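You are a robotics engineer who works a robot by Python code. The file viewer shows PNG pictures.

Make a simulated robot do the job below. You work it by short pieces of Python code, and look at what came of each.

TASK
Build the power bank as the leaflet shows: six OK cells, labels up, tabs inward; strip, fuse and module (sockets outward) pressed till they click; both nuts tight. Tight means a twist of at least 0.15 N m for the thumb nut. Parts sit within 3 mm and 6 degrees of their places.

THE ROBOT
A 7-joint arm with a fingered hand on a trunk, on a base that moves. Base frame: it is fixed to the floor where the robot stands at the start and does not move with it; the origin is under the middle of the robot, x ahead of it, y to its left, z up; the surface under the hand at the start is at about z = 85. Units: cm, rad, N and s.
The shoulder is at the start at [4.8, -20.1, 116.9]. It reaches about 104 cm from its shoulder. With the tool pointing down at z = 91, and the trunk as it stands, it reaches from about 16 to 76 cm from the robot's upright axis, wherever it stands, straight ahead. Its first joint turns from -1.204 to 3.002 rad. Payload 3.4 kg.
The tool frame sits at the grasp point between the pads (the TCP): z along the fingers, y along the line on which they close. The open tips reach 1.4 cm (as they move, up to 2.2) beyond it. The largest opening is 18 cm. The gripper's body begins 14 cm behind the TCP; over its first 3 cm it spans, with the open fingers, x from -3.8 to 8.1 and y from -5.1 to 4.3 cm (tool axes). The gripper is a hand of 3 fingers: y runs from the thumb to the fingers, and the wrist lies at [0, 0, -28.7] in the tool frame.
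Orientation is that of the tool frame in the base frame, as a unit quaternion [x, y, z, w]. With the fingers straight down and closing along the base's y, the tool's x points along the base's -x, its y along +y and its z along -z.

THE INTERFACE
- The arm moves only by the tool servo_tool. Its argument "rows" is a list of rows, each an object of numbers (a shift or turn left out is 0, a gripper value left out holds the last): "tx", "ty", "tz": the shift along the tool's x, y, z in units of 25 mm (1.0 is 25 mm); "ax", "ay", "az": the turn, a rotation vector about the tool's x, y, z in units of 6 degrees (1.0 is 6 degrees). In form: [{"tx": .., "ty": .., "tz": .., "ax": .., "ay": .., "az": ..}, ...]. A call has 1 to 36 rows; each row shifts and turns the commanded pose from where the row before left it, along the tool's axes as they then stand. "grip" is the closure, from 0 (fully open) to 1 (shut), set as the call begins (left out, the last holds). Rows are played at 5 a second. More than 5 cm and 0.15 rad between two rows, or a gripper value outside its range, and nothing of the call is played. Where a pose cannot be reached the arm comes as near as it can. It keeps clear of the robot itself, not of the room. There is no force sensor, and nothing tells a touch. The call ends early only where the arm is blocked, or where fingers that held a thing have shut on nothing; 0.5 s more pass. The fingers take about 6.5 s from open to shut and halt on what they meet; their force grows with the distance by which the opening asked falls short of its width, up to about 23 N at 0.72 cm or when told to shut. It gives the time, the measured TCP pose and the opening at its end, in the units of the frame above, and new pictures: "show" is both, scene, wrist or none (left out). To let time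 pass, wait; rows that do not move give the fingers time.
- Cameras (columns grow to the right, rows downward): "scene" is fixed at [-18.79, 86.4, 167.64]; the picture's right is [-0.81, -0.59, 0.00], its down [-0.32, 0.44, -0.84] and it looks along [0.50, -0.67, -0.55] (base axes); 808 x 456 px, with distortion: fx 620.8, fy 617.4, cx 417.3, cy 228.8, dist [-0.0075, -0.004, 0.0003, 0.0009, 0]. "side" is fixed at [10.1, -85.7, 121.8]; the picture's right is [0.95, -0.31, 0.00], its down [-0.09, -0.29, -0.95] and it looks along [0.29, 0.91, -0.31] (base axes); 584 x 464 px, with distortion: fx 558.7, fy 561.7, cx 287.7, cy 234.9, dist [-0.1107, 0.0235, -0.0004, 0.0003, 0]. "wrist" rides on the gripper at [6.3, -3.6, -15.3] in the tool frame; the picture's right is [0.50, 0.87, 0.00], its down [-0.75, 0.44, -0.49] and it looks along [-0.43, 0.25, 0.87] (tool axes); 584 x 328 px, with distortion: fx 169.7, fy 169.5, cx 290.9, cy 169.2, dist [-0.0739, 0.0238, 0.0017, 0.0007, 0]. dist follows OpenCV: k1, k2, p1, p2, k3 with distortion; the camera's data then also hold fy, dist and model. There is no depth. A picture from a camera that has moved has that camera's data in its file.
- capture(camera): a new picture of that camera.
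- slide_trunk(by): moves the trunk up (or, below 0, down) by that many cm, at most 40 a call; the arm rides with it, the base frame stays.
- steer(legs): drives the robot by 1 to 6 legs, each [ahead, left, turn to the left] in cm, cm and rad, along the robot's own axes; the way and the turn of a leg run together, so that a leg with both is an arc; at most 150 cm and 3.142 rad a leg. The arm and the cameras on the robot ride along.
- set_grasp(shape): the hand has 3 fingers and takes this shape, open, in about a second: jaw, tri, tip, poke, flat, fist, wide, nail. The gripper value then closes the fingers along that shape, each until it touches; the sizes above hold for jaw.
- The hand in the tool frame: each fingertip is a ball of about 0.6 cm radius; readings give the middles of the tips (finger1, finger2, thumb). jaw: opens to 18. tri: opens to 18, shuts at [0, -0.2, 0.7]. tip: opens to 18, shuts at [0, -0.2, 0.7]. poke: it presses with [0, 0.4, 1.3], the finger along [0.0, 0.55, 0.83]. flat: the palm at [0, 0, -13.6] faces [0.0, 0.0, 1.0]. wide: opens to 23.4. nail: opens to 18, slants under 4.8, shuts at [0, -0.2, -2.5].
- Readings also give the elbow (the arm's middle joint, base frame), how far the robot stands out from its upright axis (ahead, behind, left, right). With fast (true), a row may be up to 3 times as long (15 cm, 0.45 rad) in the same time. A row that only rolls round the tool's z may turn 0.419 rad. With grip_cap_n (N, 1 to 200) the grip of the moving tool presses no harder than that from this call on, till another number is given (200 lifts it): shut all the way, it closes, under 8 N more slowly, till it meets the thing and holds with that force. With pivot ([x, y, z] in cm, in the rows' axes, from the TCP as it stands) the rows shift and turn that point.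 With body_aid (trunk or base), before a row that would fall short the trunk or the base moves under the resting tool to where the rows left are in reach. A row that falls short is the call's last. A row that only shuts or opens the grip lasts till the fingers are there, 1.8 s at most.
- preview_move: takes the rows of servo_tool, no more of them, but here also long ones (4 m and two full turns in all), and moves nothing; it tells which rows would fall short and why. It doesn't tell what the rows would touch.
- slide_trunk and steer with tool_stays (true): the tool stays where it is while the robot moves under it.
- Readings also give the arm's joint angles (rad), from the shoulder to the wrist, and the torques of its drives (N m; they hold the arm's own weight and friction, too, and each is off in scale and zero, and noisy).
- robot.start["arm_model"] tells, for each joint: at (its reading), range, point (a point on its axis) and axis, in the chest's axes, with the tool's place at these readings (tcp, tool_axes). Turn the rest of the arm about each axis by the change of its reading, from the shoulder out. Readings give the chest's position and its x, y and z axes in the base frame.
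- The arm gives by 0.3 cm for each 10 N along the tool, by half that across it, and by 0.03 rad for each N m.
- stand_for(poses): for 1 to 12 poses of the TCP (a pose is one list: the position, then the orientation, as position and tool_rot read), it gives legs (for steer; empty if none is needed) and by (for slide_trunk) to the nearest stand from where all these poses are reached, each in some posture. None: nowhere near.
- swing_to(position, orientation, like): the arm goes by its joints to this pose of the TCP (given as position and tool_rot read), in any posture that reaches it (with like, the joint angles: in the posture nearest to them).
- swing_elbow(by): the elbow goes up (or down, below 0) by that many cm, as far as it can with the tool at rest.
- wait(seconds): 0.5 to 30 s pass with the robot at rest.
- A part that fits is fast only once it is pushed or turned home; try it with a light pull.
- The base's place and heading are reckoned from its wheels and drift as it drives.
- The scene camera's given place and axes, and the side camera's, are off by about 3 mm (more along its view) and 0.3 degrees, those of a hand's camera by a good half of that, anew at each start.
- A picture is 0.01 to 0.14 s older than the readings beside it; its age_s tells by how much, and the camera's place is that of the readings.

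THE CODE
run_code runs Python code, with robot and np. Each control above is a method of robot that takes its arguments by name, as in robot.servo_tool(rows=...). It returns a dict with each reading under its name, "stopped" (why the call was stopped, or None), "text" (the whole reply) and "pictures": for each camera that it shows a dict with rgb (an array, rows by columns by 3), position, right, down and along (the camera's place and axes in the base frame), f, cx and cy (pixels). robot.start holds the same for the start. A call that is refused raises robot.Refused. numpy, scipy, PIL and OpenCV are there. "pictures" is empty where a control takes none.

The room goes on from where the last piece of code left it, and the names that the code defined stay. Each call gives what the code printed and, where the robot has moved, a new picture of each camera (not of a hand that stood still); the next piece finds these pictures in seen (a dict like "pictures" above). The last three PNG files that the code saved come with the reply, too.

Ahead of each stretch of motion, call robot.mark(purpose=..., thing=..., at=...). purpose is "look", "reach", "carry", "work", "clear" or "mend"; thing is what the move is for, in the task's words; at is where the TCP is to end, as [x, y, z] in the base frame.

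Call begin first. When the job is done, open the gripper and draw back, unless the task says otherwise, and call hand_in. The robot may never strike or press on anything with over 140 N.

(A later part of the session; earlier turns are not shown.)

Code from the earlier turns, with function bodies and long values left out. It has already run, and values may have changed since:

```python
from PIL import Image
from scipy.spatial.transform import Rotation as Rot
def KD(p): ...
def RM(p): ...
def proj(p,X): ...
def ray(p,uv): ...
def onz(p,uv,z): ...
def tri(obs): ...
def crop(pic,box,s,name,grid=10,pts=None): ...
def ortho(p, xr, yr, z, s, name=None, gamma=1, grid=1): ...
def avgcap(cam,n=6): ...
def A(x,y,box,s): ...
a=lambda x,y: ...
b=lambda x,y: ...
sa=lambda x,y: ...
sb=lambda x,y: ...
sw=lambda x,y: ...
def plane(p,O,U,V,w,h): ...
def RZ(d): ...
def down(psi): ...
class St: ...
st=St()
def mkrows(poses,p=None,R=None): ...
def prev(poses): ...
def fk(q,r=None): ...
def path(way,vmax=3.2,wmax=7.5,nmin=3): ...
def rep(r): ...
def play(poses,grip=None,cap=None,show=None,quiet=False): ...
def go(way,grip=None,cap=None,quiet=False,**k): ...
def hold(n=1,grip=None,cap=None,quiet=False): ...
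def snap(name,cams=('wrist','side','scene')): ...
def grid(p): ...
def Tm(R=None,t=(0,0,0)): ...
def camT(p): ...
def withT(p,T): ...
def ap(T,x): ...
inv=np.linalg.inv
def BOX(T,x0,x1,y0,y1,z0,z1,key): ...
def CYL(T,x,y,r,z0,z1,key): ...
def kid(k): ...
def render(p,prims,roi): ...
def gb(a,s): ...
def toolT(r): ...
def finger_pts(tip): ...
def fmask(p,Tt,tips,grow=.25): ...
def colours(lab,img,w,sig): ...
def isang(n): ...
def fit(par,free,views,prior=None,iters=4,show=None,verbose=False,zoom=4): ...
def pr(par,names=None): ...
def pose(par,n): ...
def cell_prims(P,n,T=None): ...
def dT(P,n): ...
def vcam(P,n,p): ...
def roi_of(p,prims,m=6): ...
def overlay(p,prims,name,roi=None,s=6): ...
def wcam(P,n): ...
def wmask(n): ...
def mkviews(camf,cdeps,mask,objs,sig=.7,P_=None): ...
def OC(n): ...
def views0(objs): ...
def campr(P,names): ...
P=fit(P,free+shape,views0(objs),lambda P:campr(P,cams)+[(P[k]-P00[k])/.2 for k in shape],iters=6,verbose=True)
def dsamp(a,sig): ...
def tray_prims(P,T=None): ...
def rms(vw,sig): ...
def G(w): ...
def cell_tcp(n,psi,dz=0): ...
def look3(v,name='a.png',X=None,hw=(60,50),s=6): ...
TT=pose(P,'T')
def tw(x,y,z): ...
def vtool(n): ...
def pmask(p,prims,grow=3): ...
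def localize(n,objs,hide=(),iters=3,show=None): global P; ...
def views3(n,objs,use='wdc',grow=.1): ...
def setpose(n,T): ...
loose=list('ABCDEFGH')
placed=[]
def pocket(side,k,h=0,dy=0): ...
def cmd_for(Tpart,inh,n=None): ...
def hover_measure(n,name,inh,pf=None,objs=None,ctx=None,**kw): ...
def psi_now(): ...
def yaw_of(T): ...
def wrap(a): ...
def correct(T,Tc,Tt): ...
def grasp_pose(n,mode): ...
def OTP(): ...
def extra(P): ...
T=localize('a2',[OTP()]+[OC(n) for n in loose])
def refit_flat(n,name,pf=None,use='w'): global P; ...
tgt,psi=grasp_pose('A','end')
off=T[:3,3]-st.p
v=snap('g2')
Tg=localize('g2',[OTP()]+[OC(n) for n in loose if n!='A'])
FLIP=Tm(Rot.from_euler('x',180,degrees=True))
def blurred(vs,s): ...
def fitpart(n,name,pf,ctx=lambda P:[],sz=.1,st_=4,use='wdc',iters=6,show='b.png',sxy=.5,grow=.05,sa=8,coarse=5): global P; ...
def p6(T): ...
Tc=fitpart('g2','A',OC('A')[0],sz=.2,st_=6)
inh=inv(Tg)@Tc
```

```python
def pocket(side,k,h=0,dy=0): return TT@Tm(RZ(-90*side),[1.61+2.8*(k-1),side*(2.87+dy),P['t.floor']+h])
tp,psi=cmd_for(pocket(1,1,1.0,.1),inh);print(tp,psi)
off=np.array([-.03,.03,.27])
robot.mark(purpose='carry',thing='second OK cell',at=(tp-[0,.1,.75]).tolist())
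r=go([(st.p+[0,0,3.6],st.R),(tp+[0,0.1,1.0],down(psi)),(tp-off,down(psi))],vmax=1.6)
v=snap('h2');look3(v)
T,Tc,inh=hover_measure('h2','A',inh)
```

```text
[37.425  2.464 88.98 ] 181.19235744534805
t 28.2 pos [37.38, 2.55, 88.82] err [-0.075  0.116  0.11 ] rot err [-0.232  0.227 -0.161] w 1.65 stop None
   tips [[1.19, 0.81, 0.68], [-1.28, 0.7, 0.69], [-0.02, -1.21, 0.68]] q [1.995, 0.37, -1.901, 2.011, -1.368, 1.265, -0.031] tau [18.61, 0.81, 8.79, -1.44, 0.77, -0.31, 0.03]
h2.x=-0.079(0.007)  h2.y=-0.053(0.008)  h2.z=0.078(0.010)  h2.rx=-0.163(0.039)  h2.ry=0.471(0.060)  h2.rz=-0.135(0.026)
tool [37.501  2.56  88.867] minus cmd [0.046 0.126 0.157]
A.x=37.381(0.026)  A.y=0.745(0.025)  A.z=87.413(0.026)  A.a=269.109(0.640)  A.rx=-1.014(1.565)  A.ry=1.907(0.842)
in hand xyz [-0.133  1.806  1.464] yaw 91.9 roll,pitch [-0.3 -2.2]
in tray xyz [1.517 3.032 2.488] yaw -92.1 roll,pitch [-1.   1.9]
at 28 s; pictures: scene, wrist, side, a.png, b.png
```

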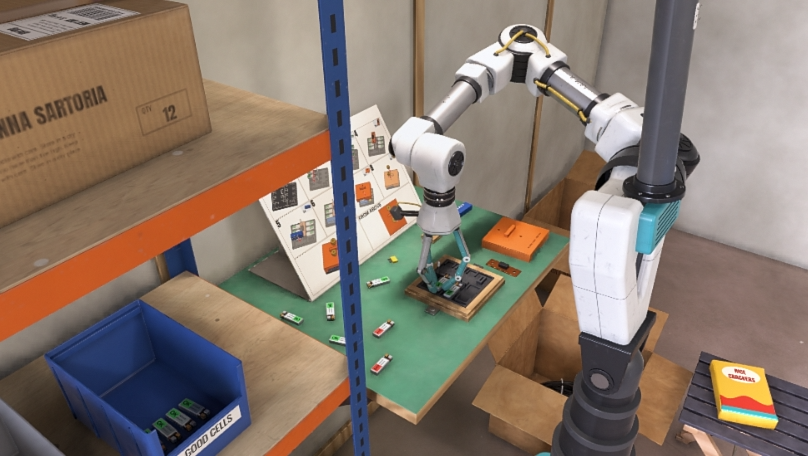

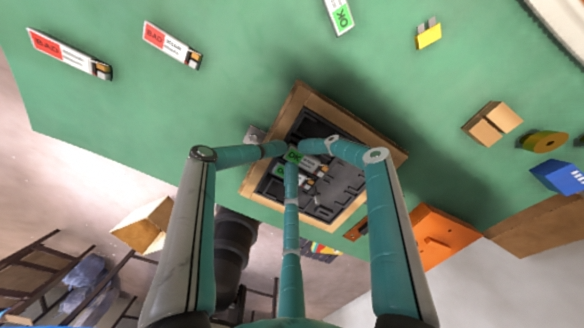

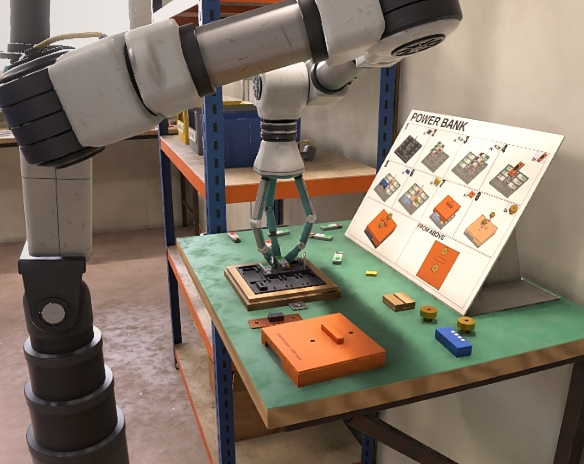

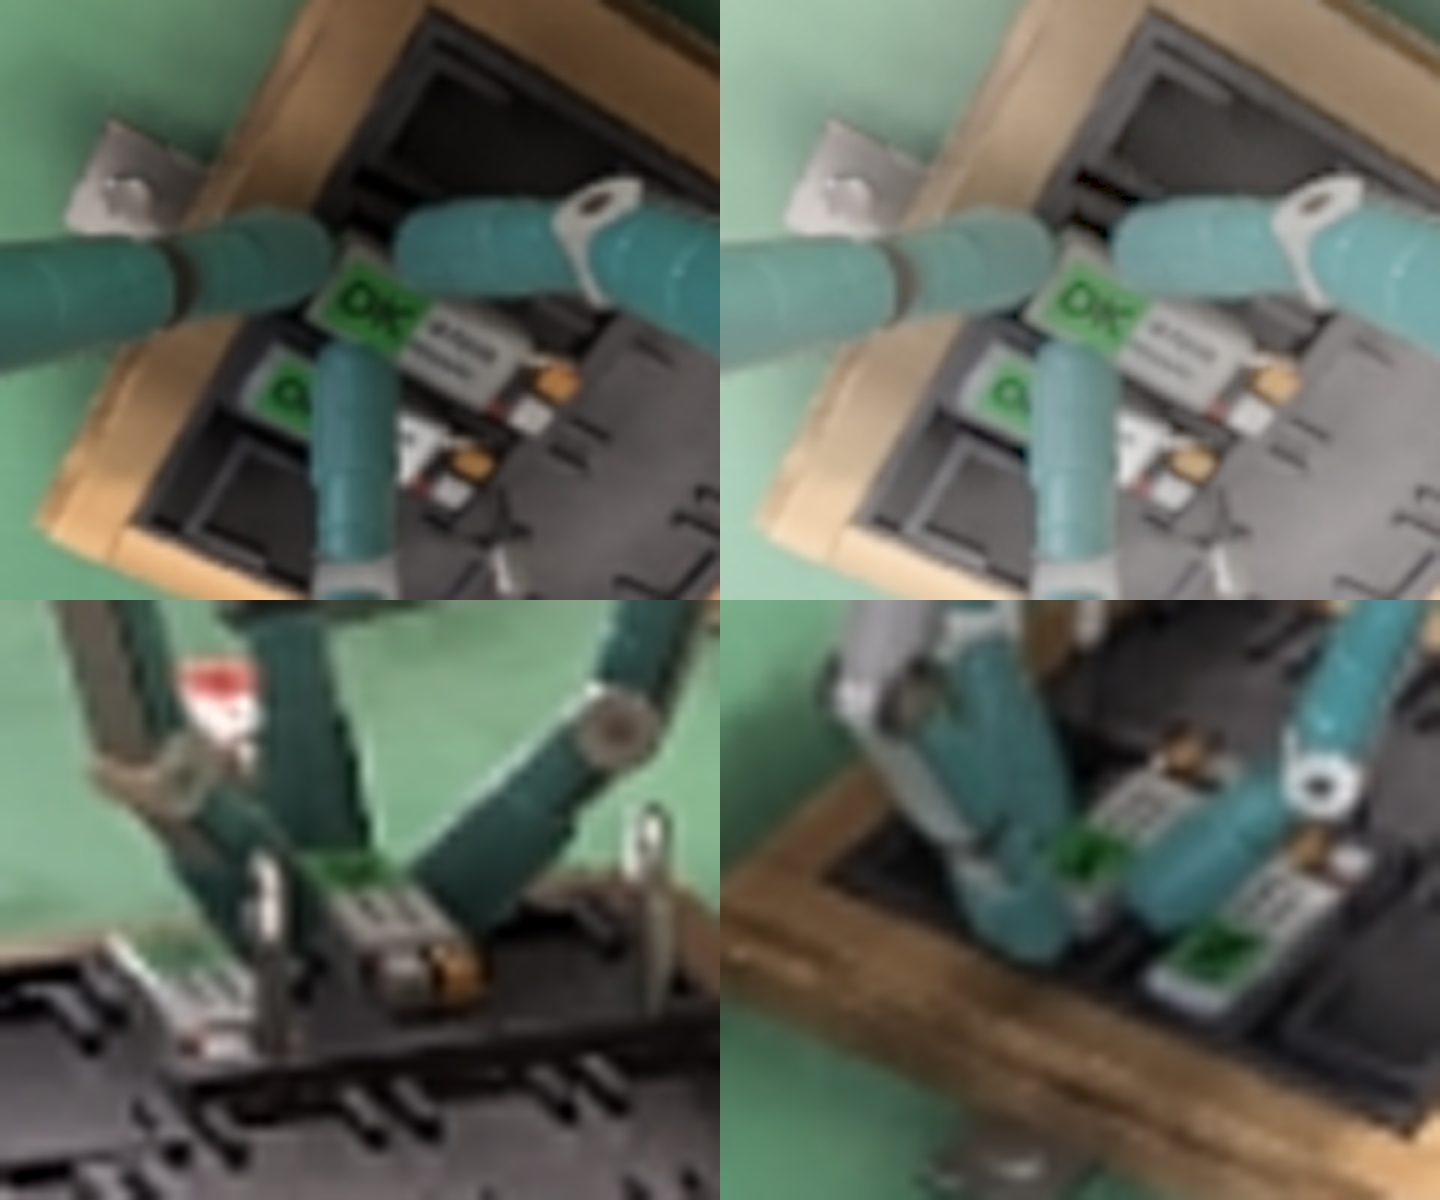

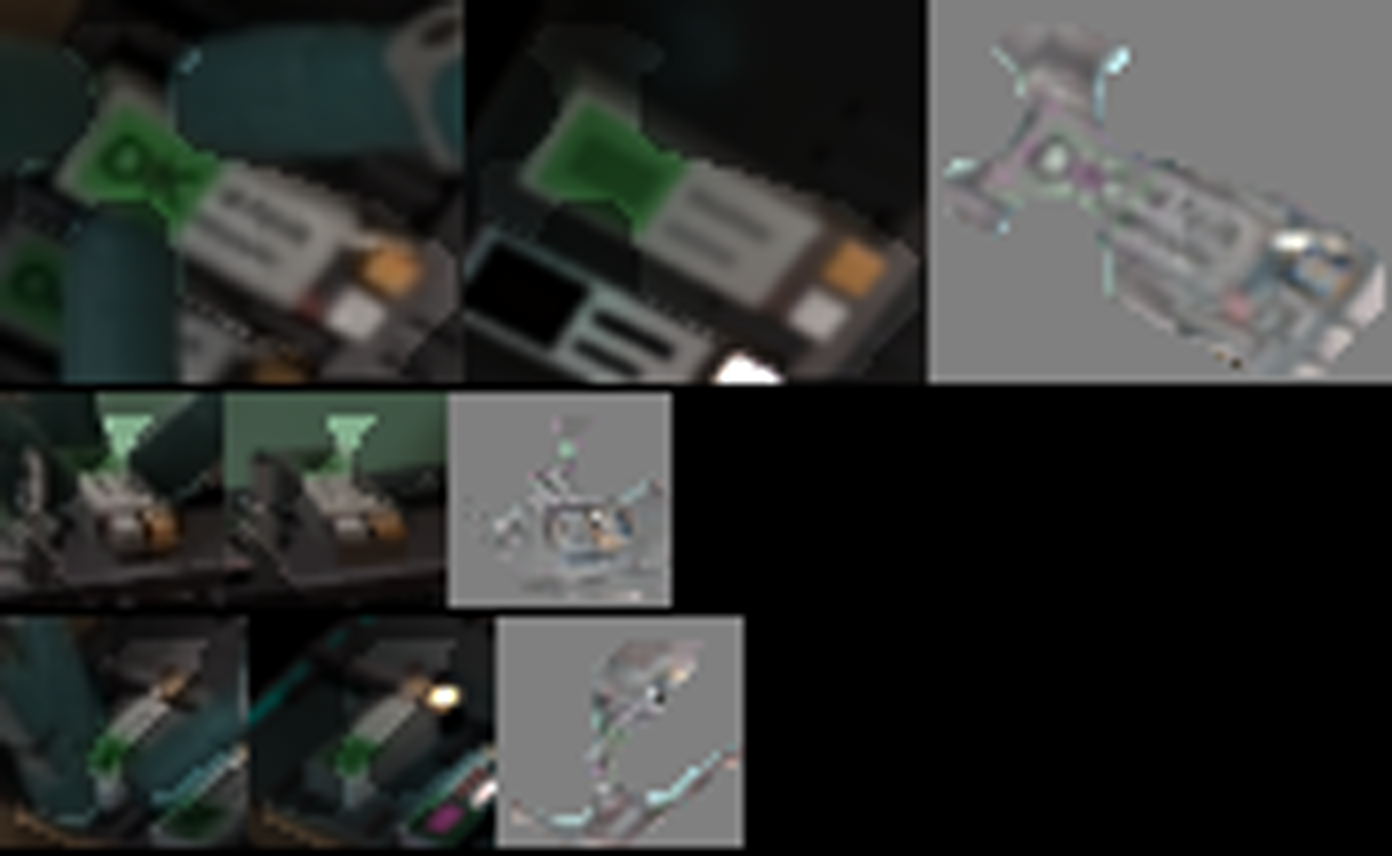

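```python
def lower(p1,R1):
    dz=st.p[2]-p1[2];return play([(p1+[0,0,dz*f],R1) for f in (.9,.7,.4,.15,0)])
p1,R1=correct(T,Tc,pocket(1,1,.27));lower(p1,R1)
v=snap('p2');look3(v);T,Tc,inh=hover_measure('p2','A',inh)
```

```text
correction [ 0.03  -0.157 -0.606] 2.1
t 29.2 pos [37.52, 2.3, 88.44] err [0.035 0.023 0.336] rot err [ 0.344  0.01  -0.423] w 1.66 stop None
   tips [[1.19, 0.81, 0.68], [-1.28, 0.7, 0.69], [-0.05, -1.22, 0.61]] q [1.988, 0.379, -1.902, 2.018, -1.386, 1.258, -0.063] tau [17.92, 1.15, 7.99, -2.44, 0.54, -0.1, -0.12]
p2.x=-0.101(0.006)  p2.y=0.030(0.006)  p2.z=0.122(0.008)  p2.rx=-0.369(0.036)  p2.ry=0.295(0.048)  p2.rz=-0.205(0.022)
tool [37.534  2.403 88.349] minus cmd [0.049 0.126 0.246]
A.x=37.509(0.026)  A.y=0.595(0.023)  A.z=86.945(0.026)  A.a=271.325(0.558)  A.rx=-1.248(1.603)  A.ry=1.714(0.838)
in hand xyz [-0.116  1.801  1.41 ] yaw 91.6 roll,pitch [-1.1 -1.9]
in tray xyz [1.641 2.879 2.02 ] yaw -89.9 roll,pitch [-1.2  1.7]
at 29 s; pictures: scene, wrist, side, a.png, b.png
```

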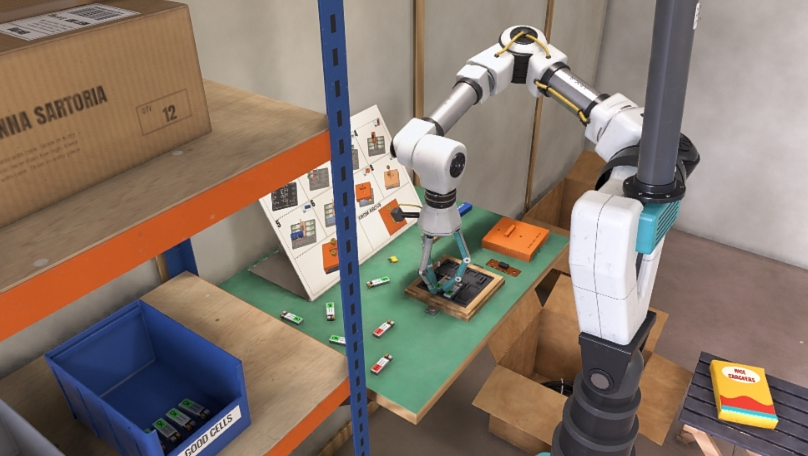

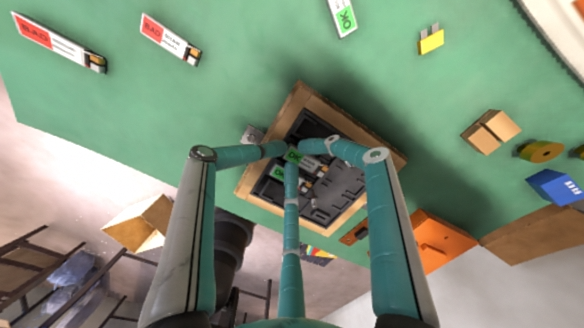

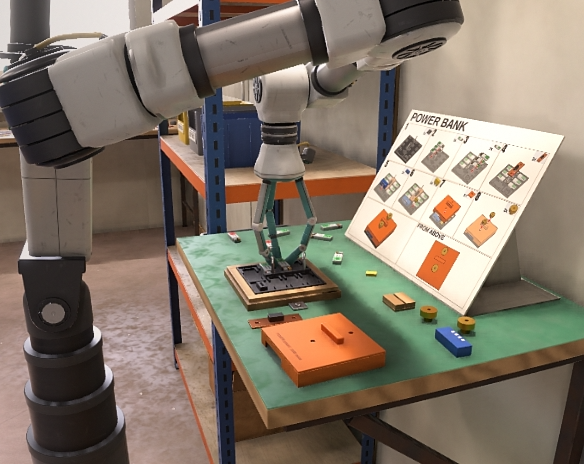

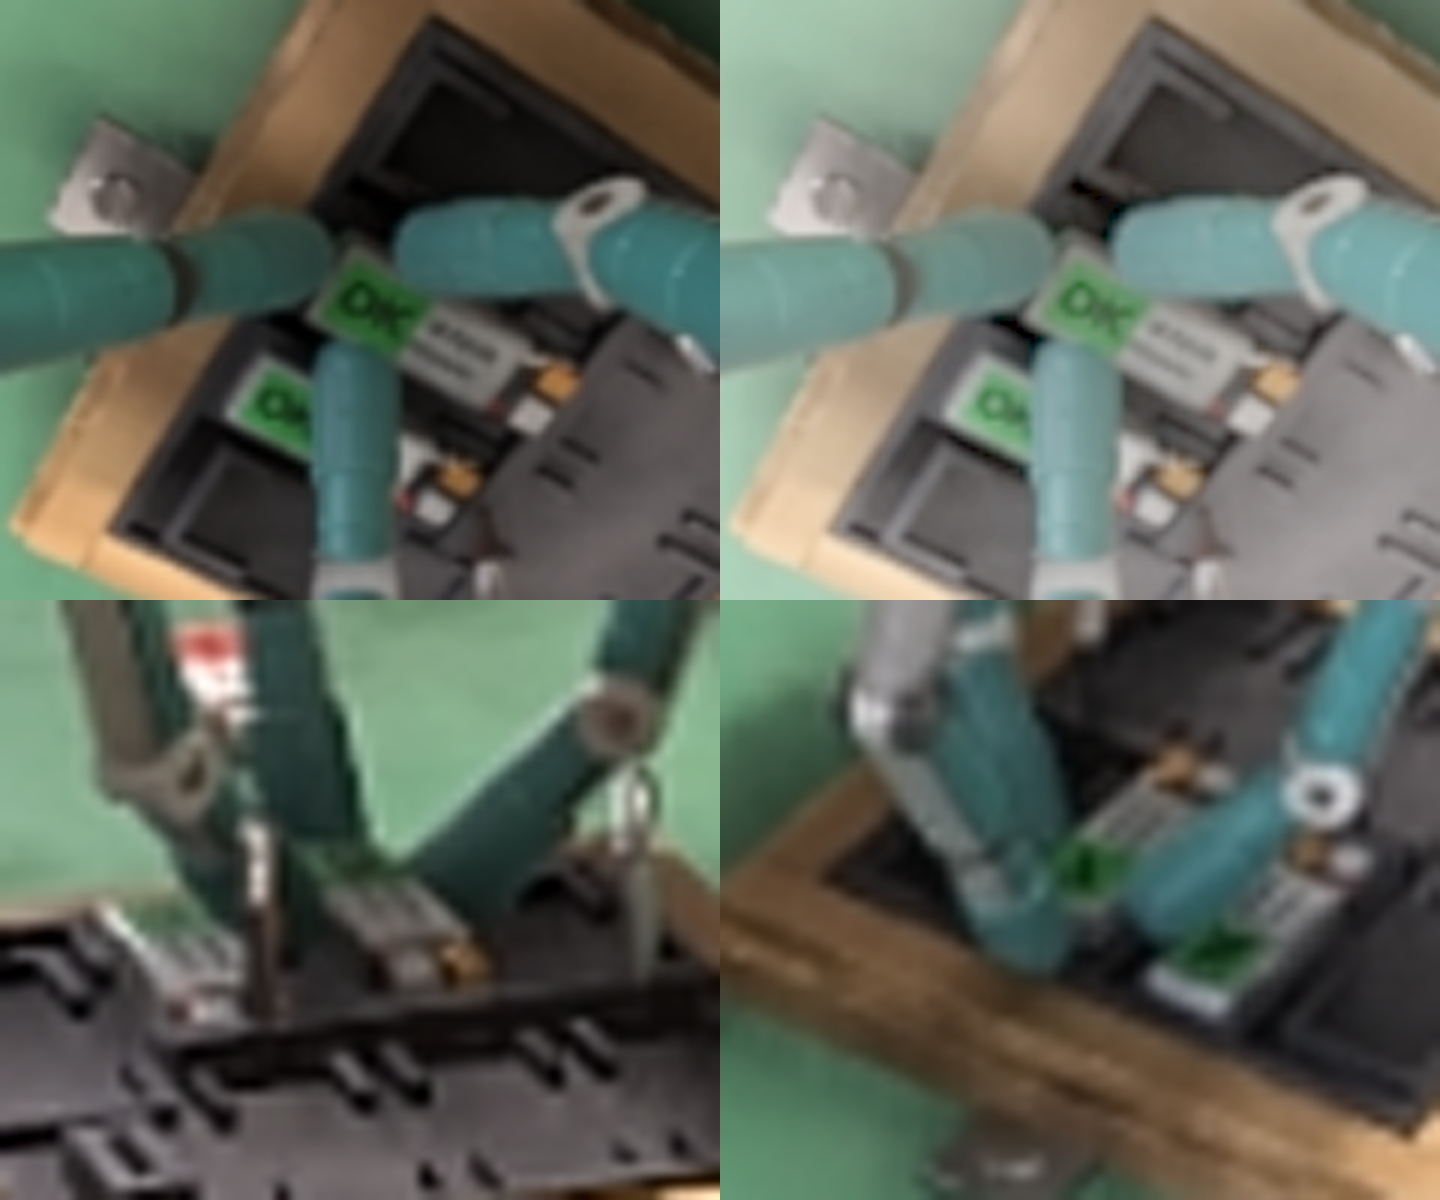

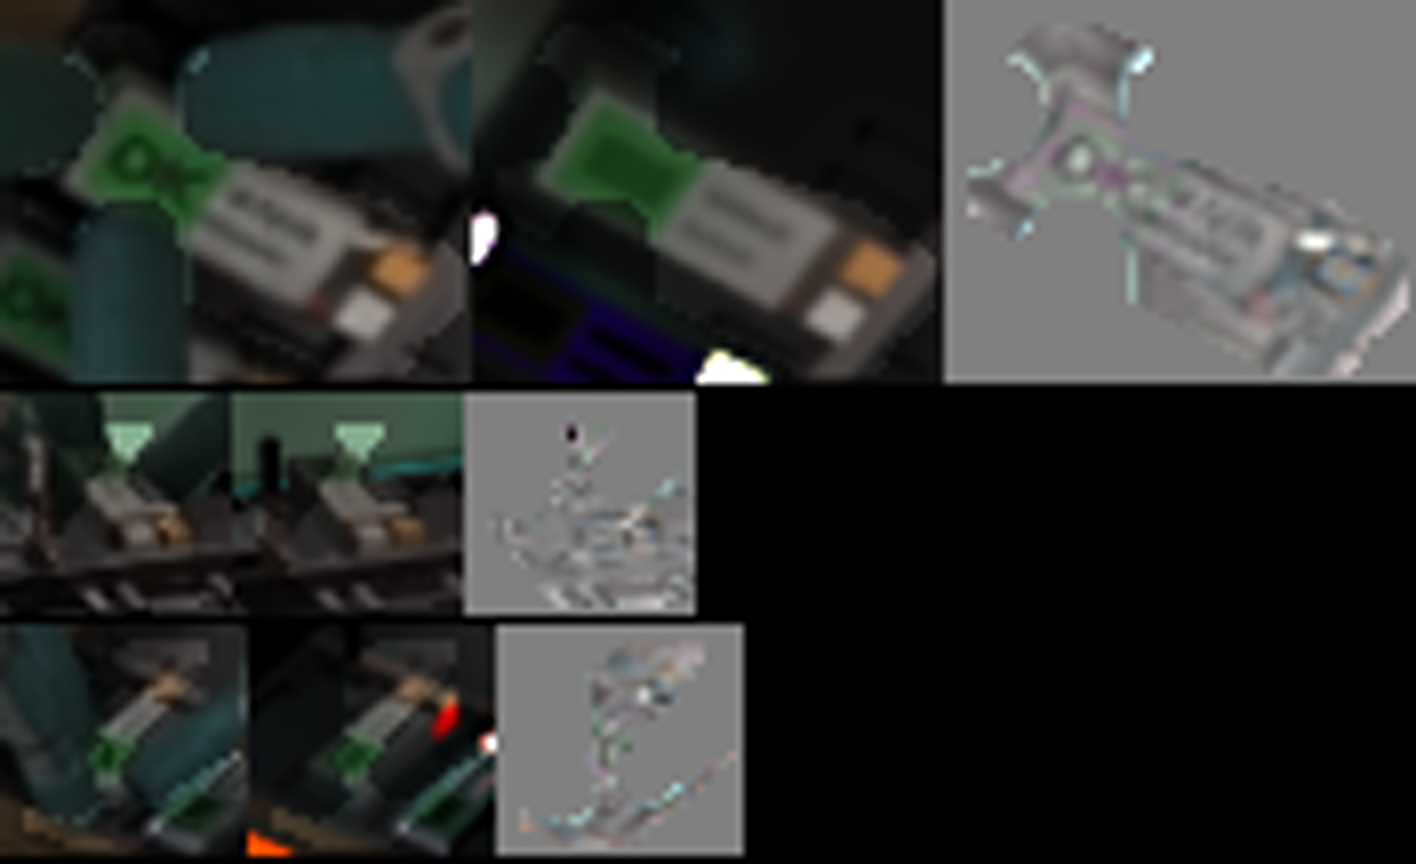

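```python
robot.mark(purpose='clear',thing='second OK cell',at=(st.p+[0,0,4]).tolist())
r=hold(1,grip=G(2.35))
v=snap('r2');look3(v);T,Tc,_=hover_measure('r2','A',inh@Tm(None,[0,0,-.3]),sz=.3)
```

```text
t 30.7 pos [37.44, 2.35, 88.37] err [-0.045  0.073  0.266] rot err [ 0.347 -0.105 -0.423] w 2.32 stop None
   tips [[1.34, 0.88, 0.73], [-1.37, 0.98, 0.62], [0.06, -1.44, 0.62]] q [1.986, 0.377, -1.902, 2.016, -1.388, 1.258, -0.063] tau [18.01, 1.48, 7.84, -1.5, 0.73, 0.21, -0.02]
r2.x=-0.088(0.005)  r2.y=-0.022(0.005)  r2.z=0.001(0.006)  r2.rx=0.101(0.024)  r2.ry=0.261(0.039)  r2.rz=0.041(0.015)
tool [37.526  2.411 88.341] minus cmd [0.042 0.134 0.238]
A.x=37.498(0.021)  A.y=0.593(0.017)  A.z=86.903(0.021)  A.a=270.936(0.433)  A.rx=-0.979(1.329)  A.ry=5.842(0.622)
in hand xyz [-0.127  1.822  1.428] yaw 92.3 roll,pitch [-0.9 -5.5]
in tray xyz [1.631 2.877 1.979] yaw -90.3 roll,pitch [-1.   5.8]
at 31 s; pictures: scene, wrist, side, a.png, b.png
```

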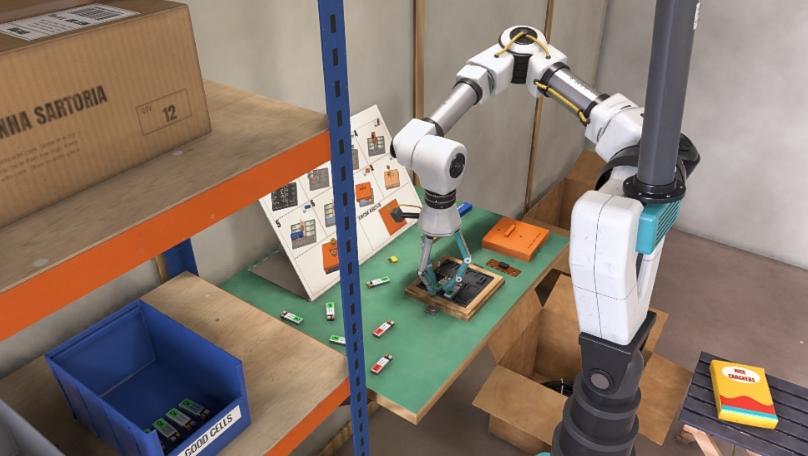

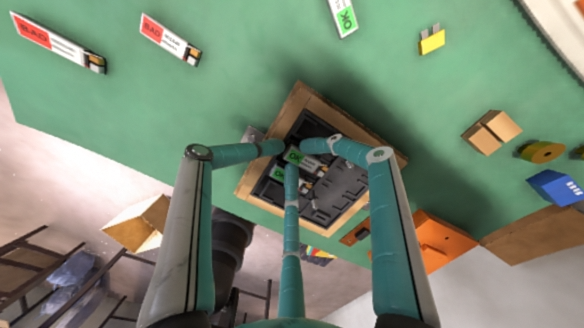

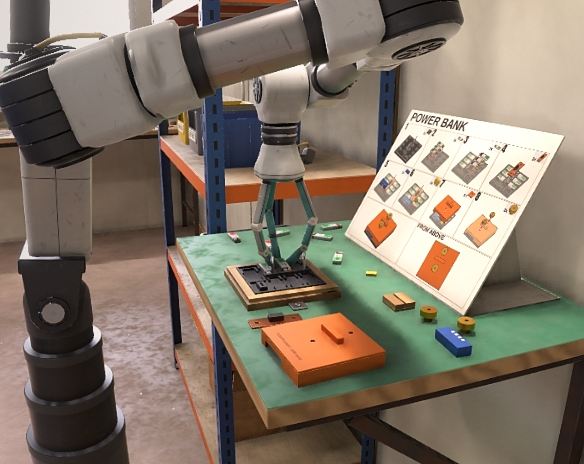

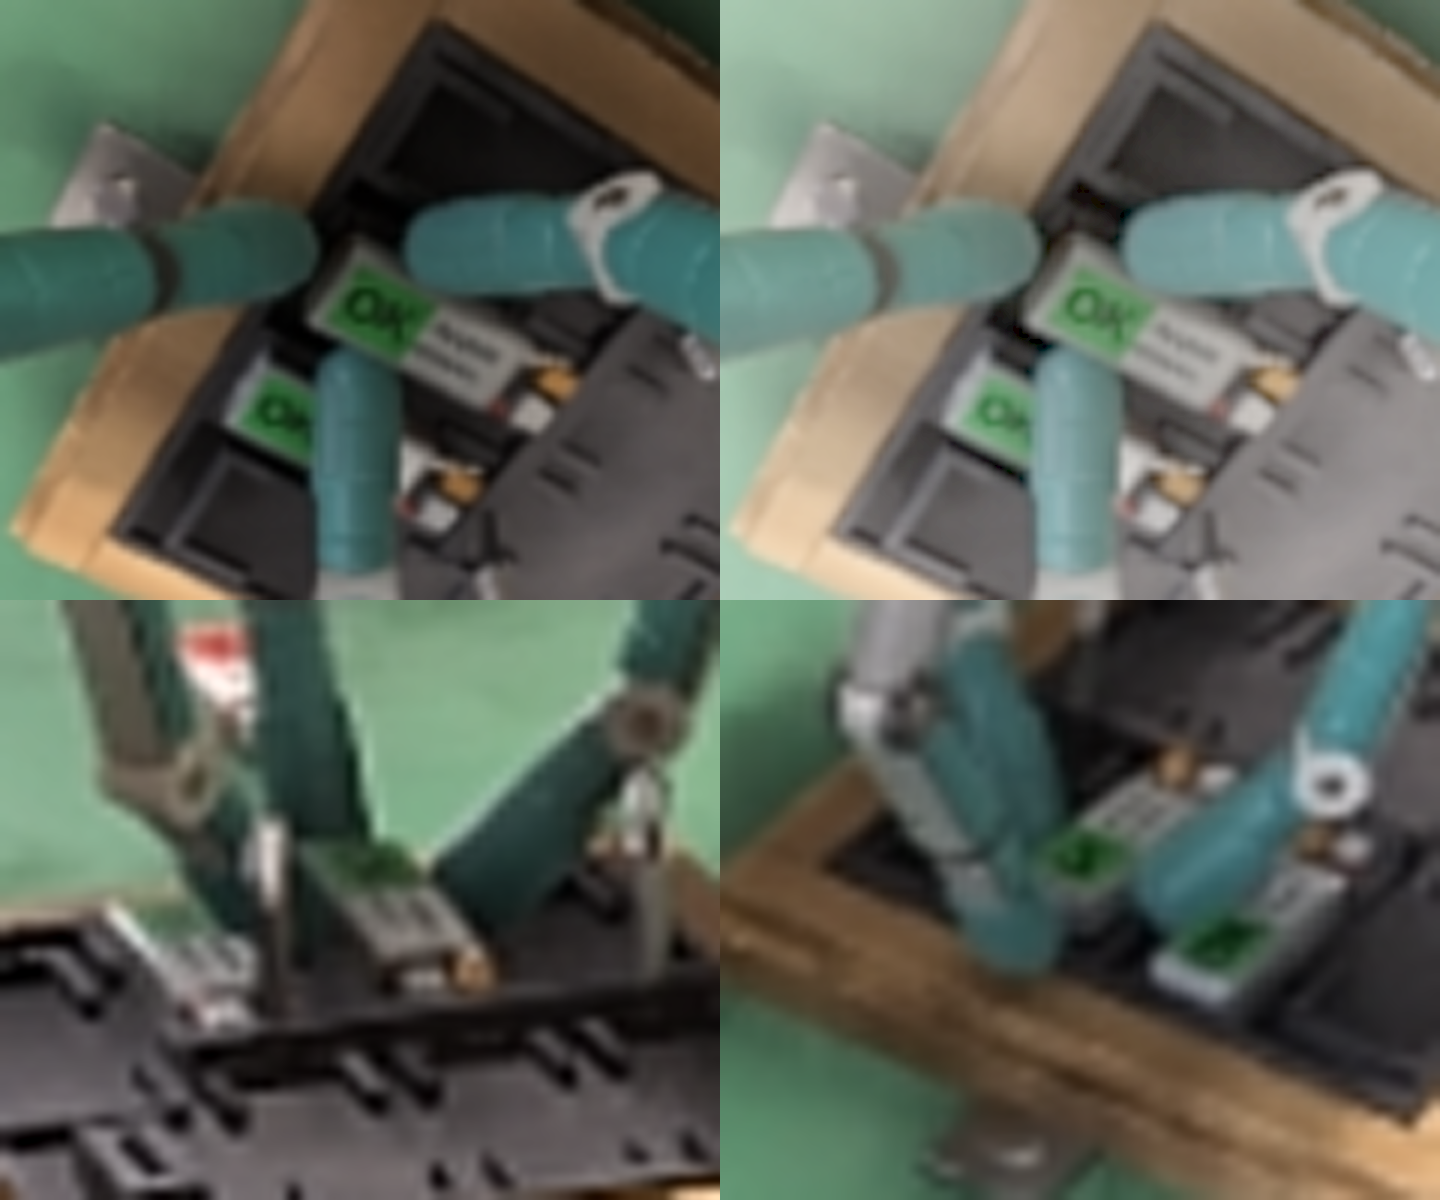

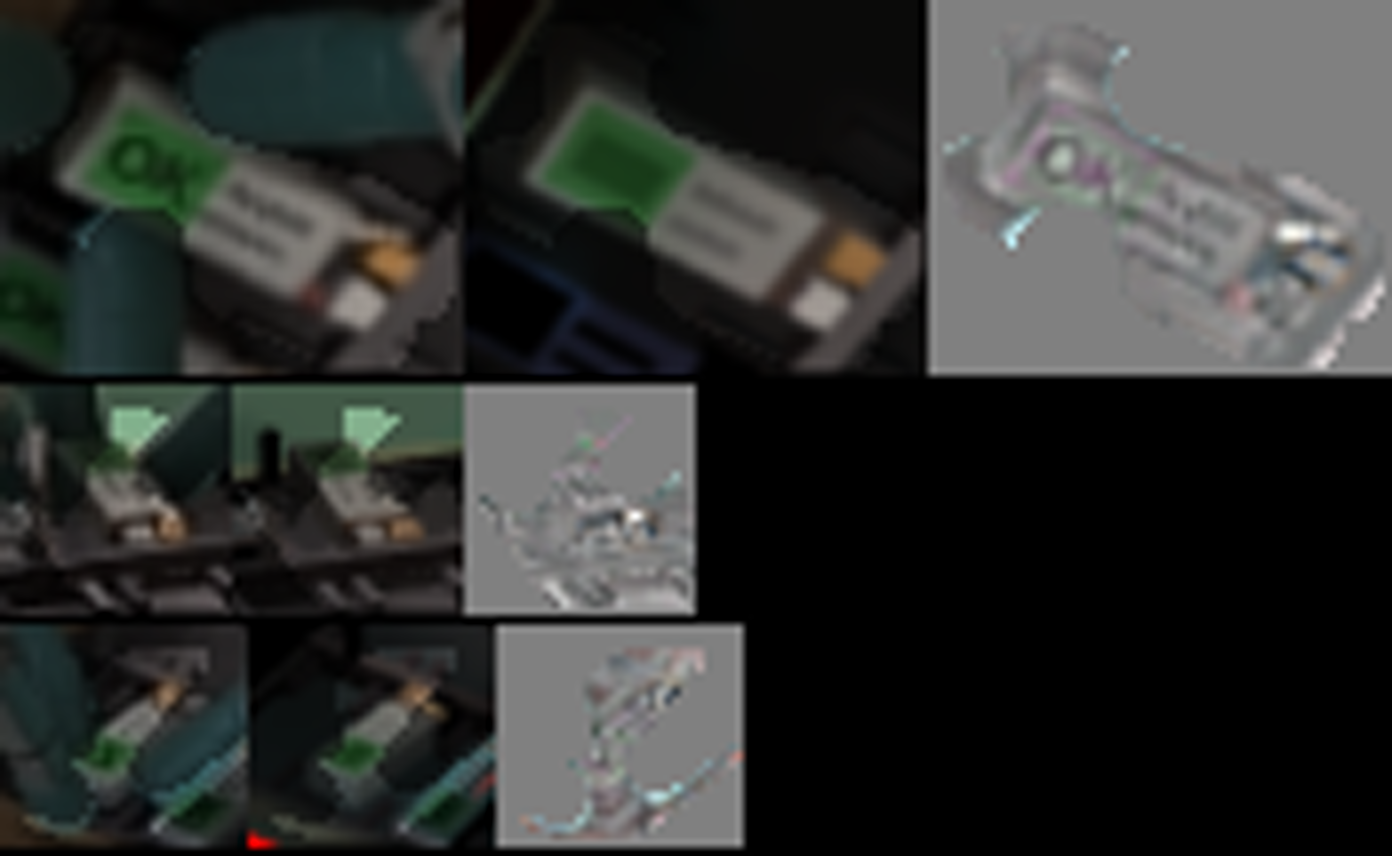

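```python
r=play([(st.p+[0,0,.1],st.R),(st.p+[0,0,.15],st.R),(st.p+[0,0,.2],st.R)],grip=G(3.0))
v=snap('r2b');look3(v);T,Tc,_=hover_measure('r2b','A',inh@Tm(None,[0,0,-.4]),sz=.3)
```

```text
t 32.0 pos [37.58, 2.27, 88.54] err [ 0.095 -0.007  0.236] rot err [ 0.347 -0.105 -0.423] w 3.07 stop None
   tips [[1.85, 1.06, 0.71], [-1.79, 1.19, 0.66], [-0.03, -2.17, 0.74]] q [1.988, 0.379, -1.901, 2.016, -1.386, 1.262, -0.065] tau [17.5, 0.38, 7.76, 0.6, 1.92, 0.23, -0.02]
r2b.x=-0.107(0.006)  r2b.y=-0.004(0.006)  r2b.z=0.053(0.007)  r2b.rx=0.008(0.033)  r2b.ry=0.381(0.052)  r2b.rz=-0.202(0.022)
tool [37.734  2.415 88.53 ] minus cmd [0.249 0.138 0.227]
A.x=37.491(0.016)  A.y=0.591(0.013)  A.z=86.506(0.018)  A.a=271.080(0.362)  A.rx=-0.447(1.038)  A.ry=-0.100(0.640)
in hand xyz [-0.335  1.815  2.02 ] yaw 91.9 roll,pitch [-0.4  0.3]
in tray xyz [1.624 2.876 1.582] yaw -90.1 roll,pitch [-0.4 -0.1]
at 32 s; pictures: scene, wrist, side, a.png, b.png
```

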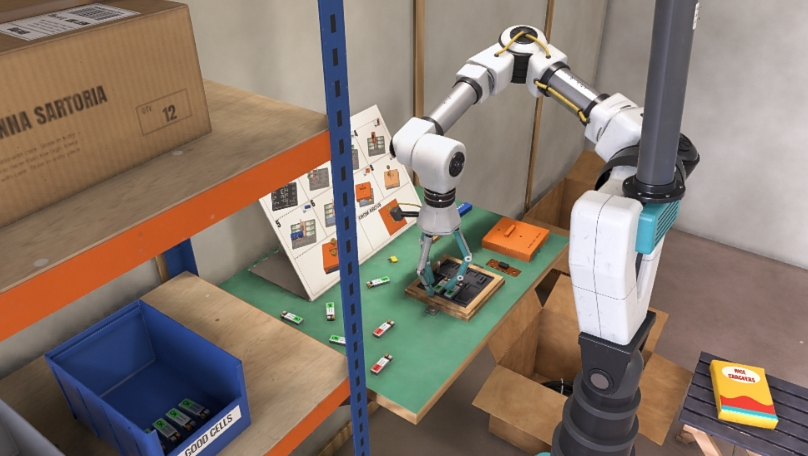

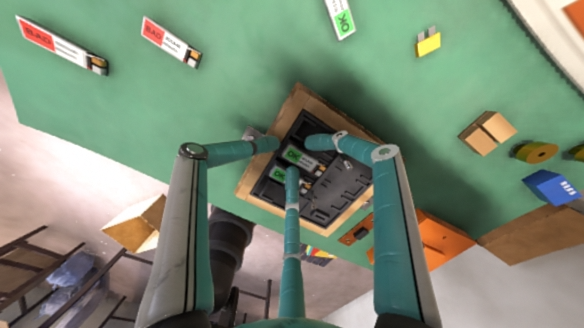

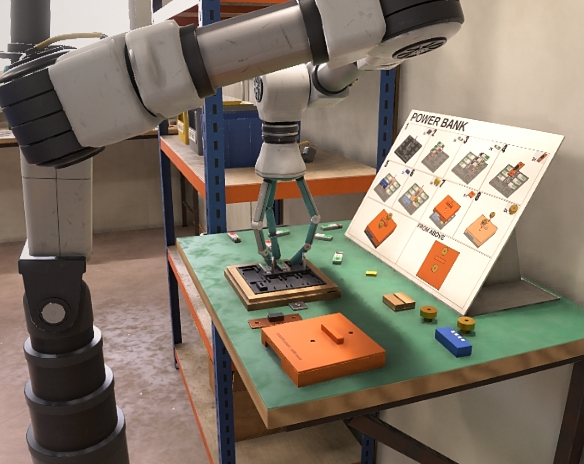

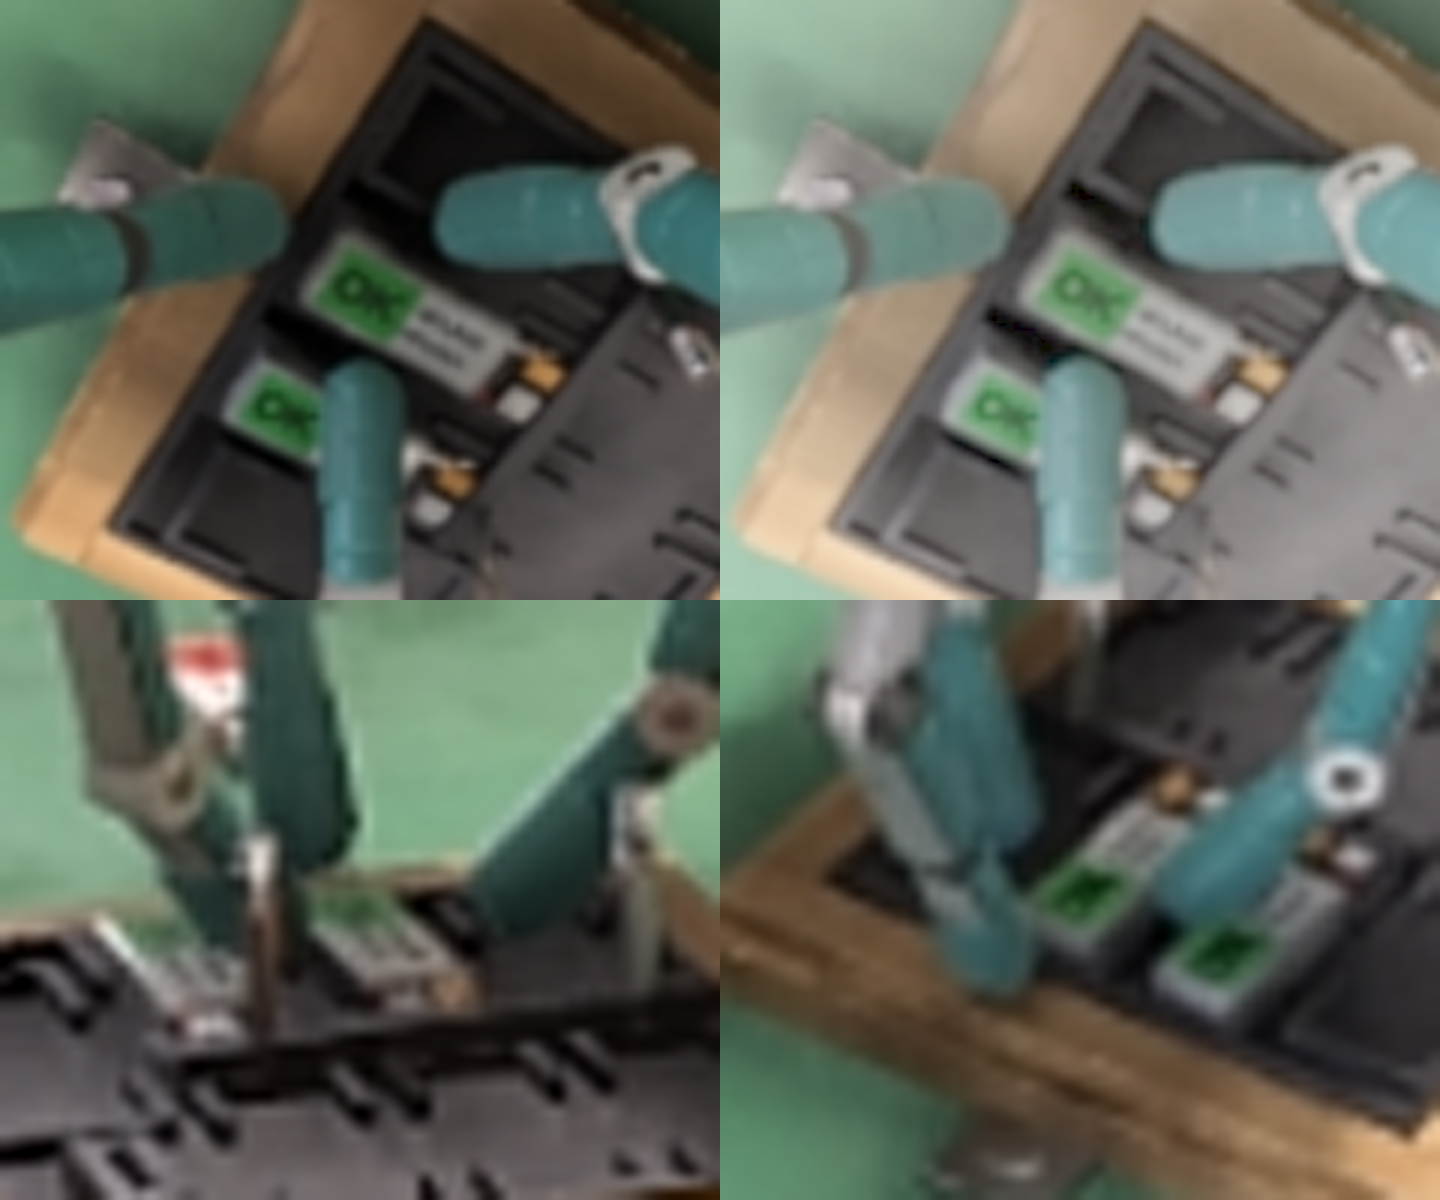

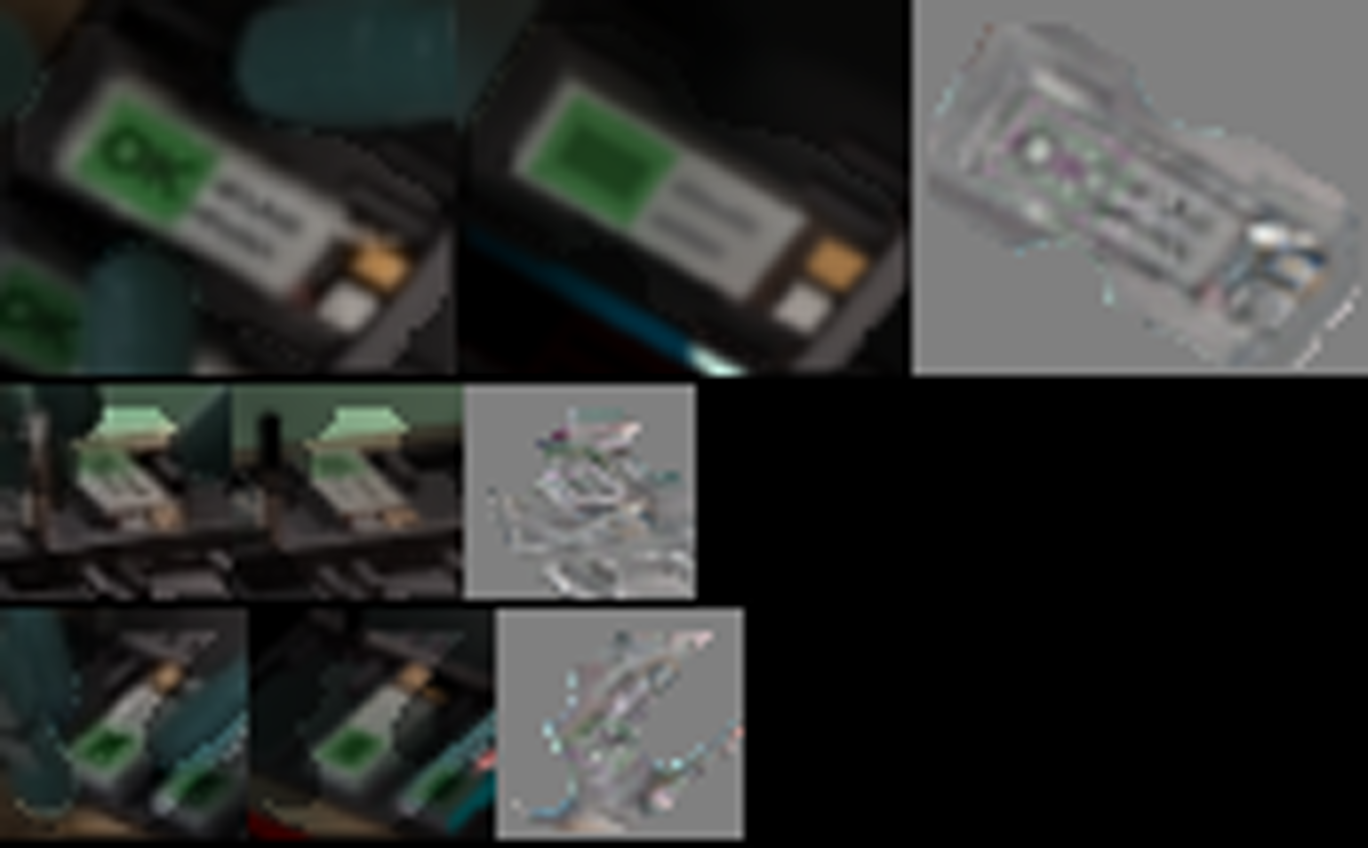

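```python
loose.remove('A');placed.append('A')
tgt,psi=grasp_pose('E','L');print(tgt,psi)
off=np.array([-.04,.03,.2])
robot.mark(purpose='reach',thing='third OK cell',at=tgt.tolist())
p0=st.p.copy();pre=[(p0+[.35,.1,.05],st.R)];st.p=pre[0][0];pp=path([(st.p+[0,0,3.2],st.R),(tgt+[0,0,4.2],down(psi)),(tgt+[0,0,1.6]-off,down(psi))],vmax=1.8);st.p=p0
r=play(pre+pp[:4],quiet=True);r=play(pp[4:],grip=G(3.8))
v=snap('a3');look3(v)
T=localize('a3',[OTP()]+[OC(n) for n in loose if n!='E']);refit_flat('a3','E')
def tray_look(v,name='c.png'):
    a_=crop(v['scene'],(405,250,505,320),10,name,grid=0);b_=crop(v['side'],(228,245,328,305),10,name,grid=0);Image.fromarray(np.vstack([a_,b_])).save(name)
tray_look(v)
```

```text
[43.988 24.877 86.375] 17.23009467778064
t 38.8 pos [44.05, 24.94, 88.01] err [0.022 0.093 0.235] rot err [0.    0.    0.132] w 3.7 stop None
   tips [[2.19, 1.28, 0.78], [-2.21, 1.28, 0.7], [0.05, -2.5, 0.62]] q [2.133, -0.272, -2.15, 1.316, -0.878, 1.091, 2.541] tau [19.71, 6.44, 6.6, -5.0, 0.69, -0.19, 0.05]
a3.x=0.019(0.006)  a3.y=0.069(0.006)  a3.z=0.039(0.013)  a3.rx=-0.102(0.053)  a3.ry=-0.186(0.062)  a3.rz=-0.062(0.019)
tool [43.997 25.02  88.039] minus cmd [-0.031  0.173  0.265]
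E.x=44.151(0.008)  E.y=24.376(0.007)  E.a=198.366(0.258)
at 39 s; pictures: scene, wrist, side, a.png, b.png, c.png
```

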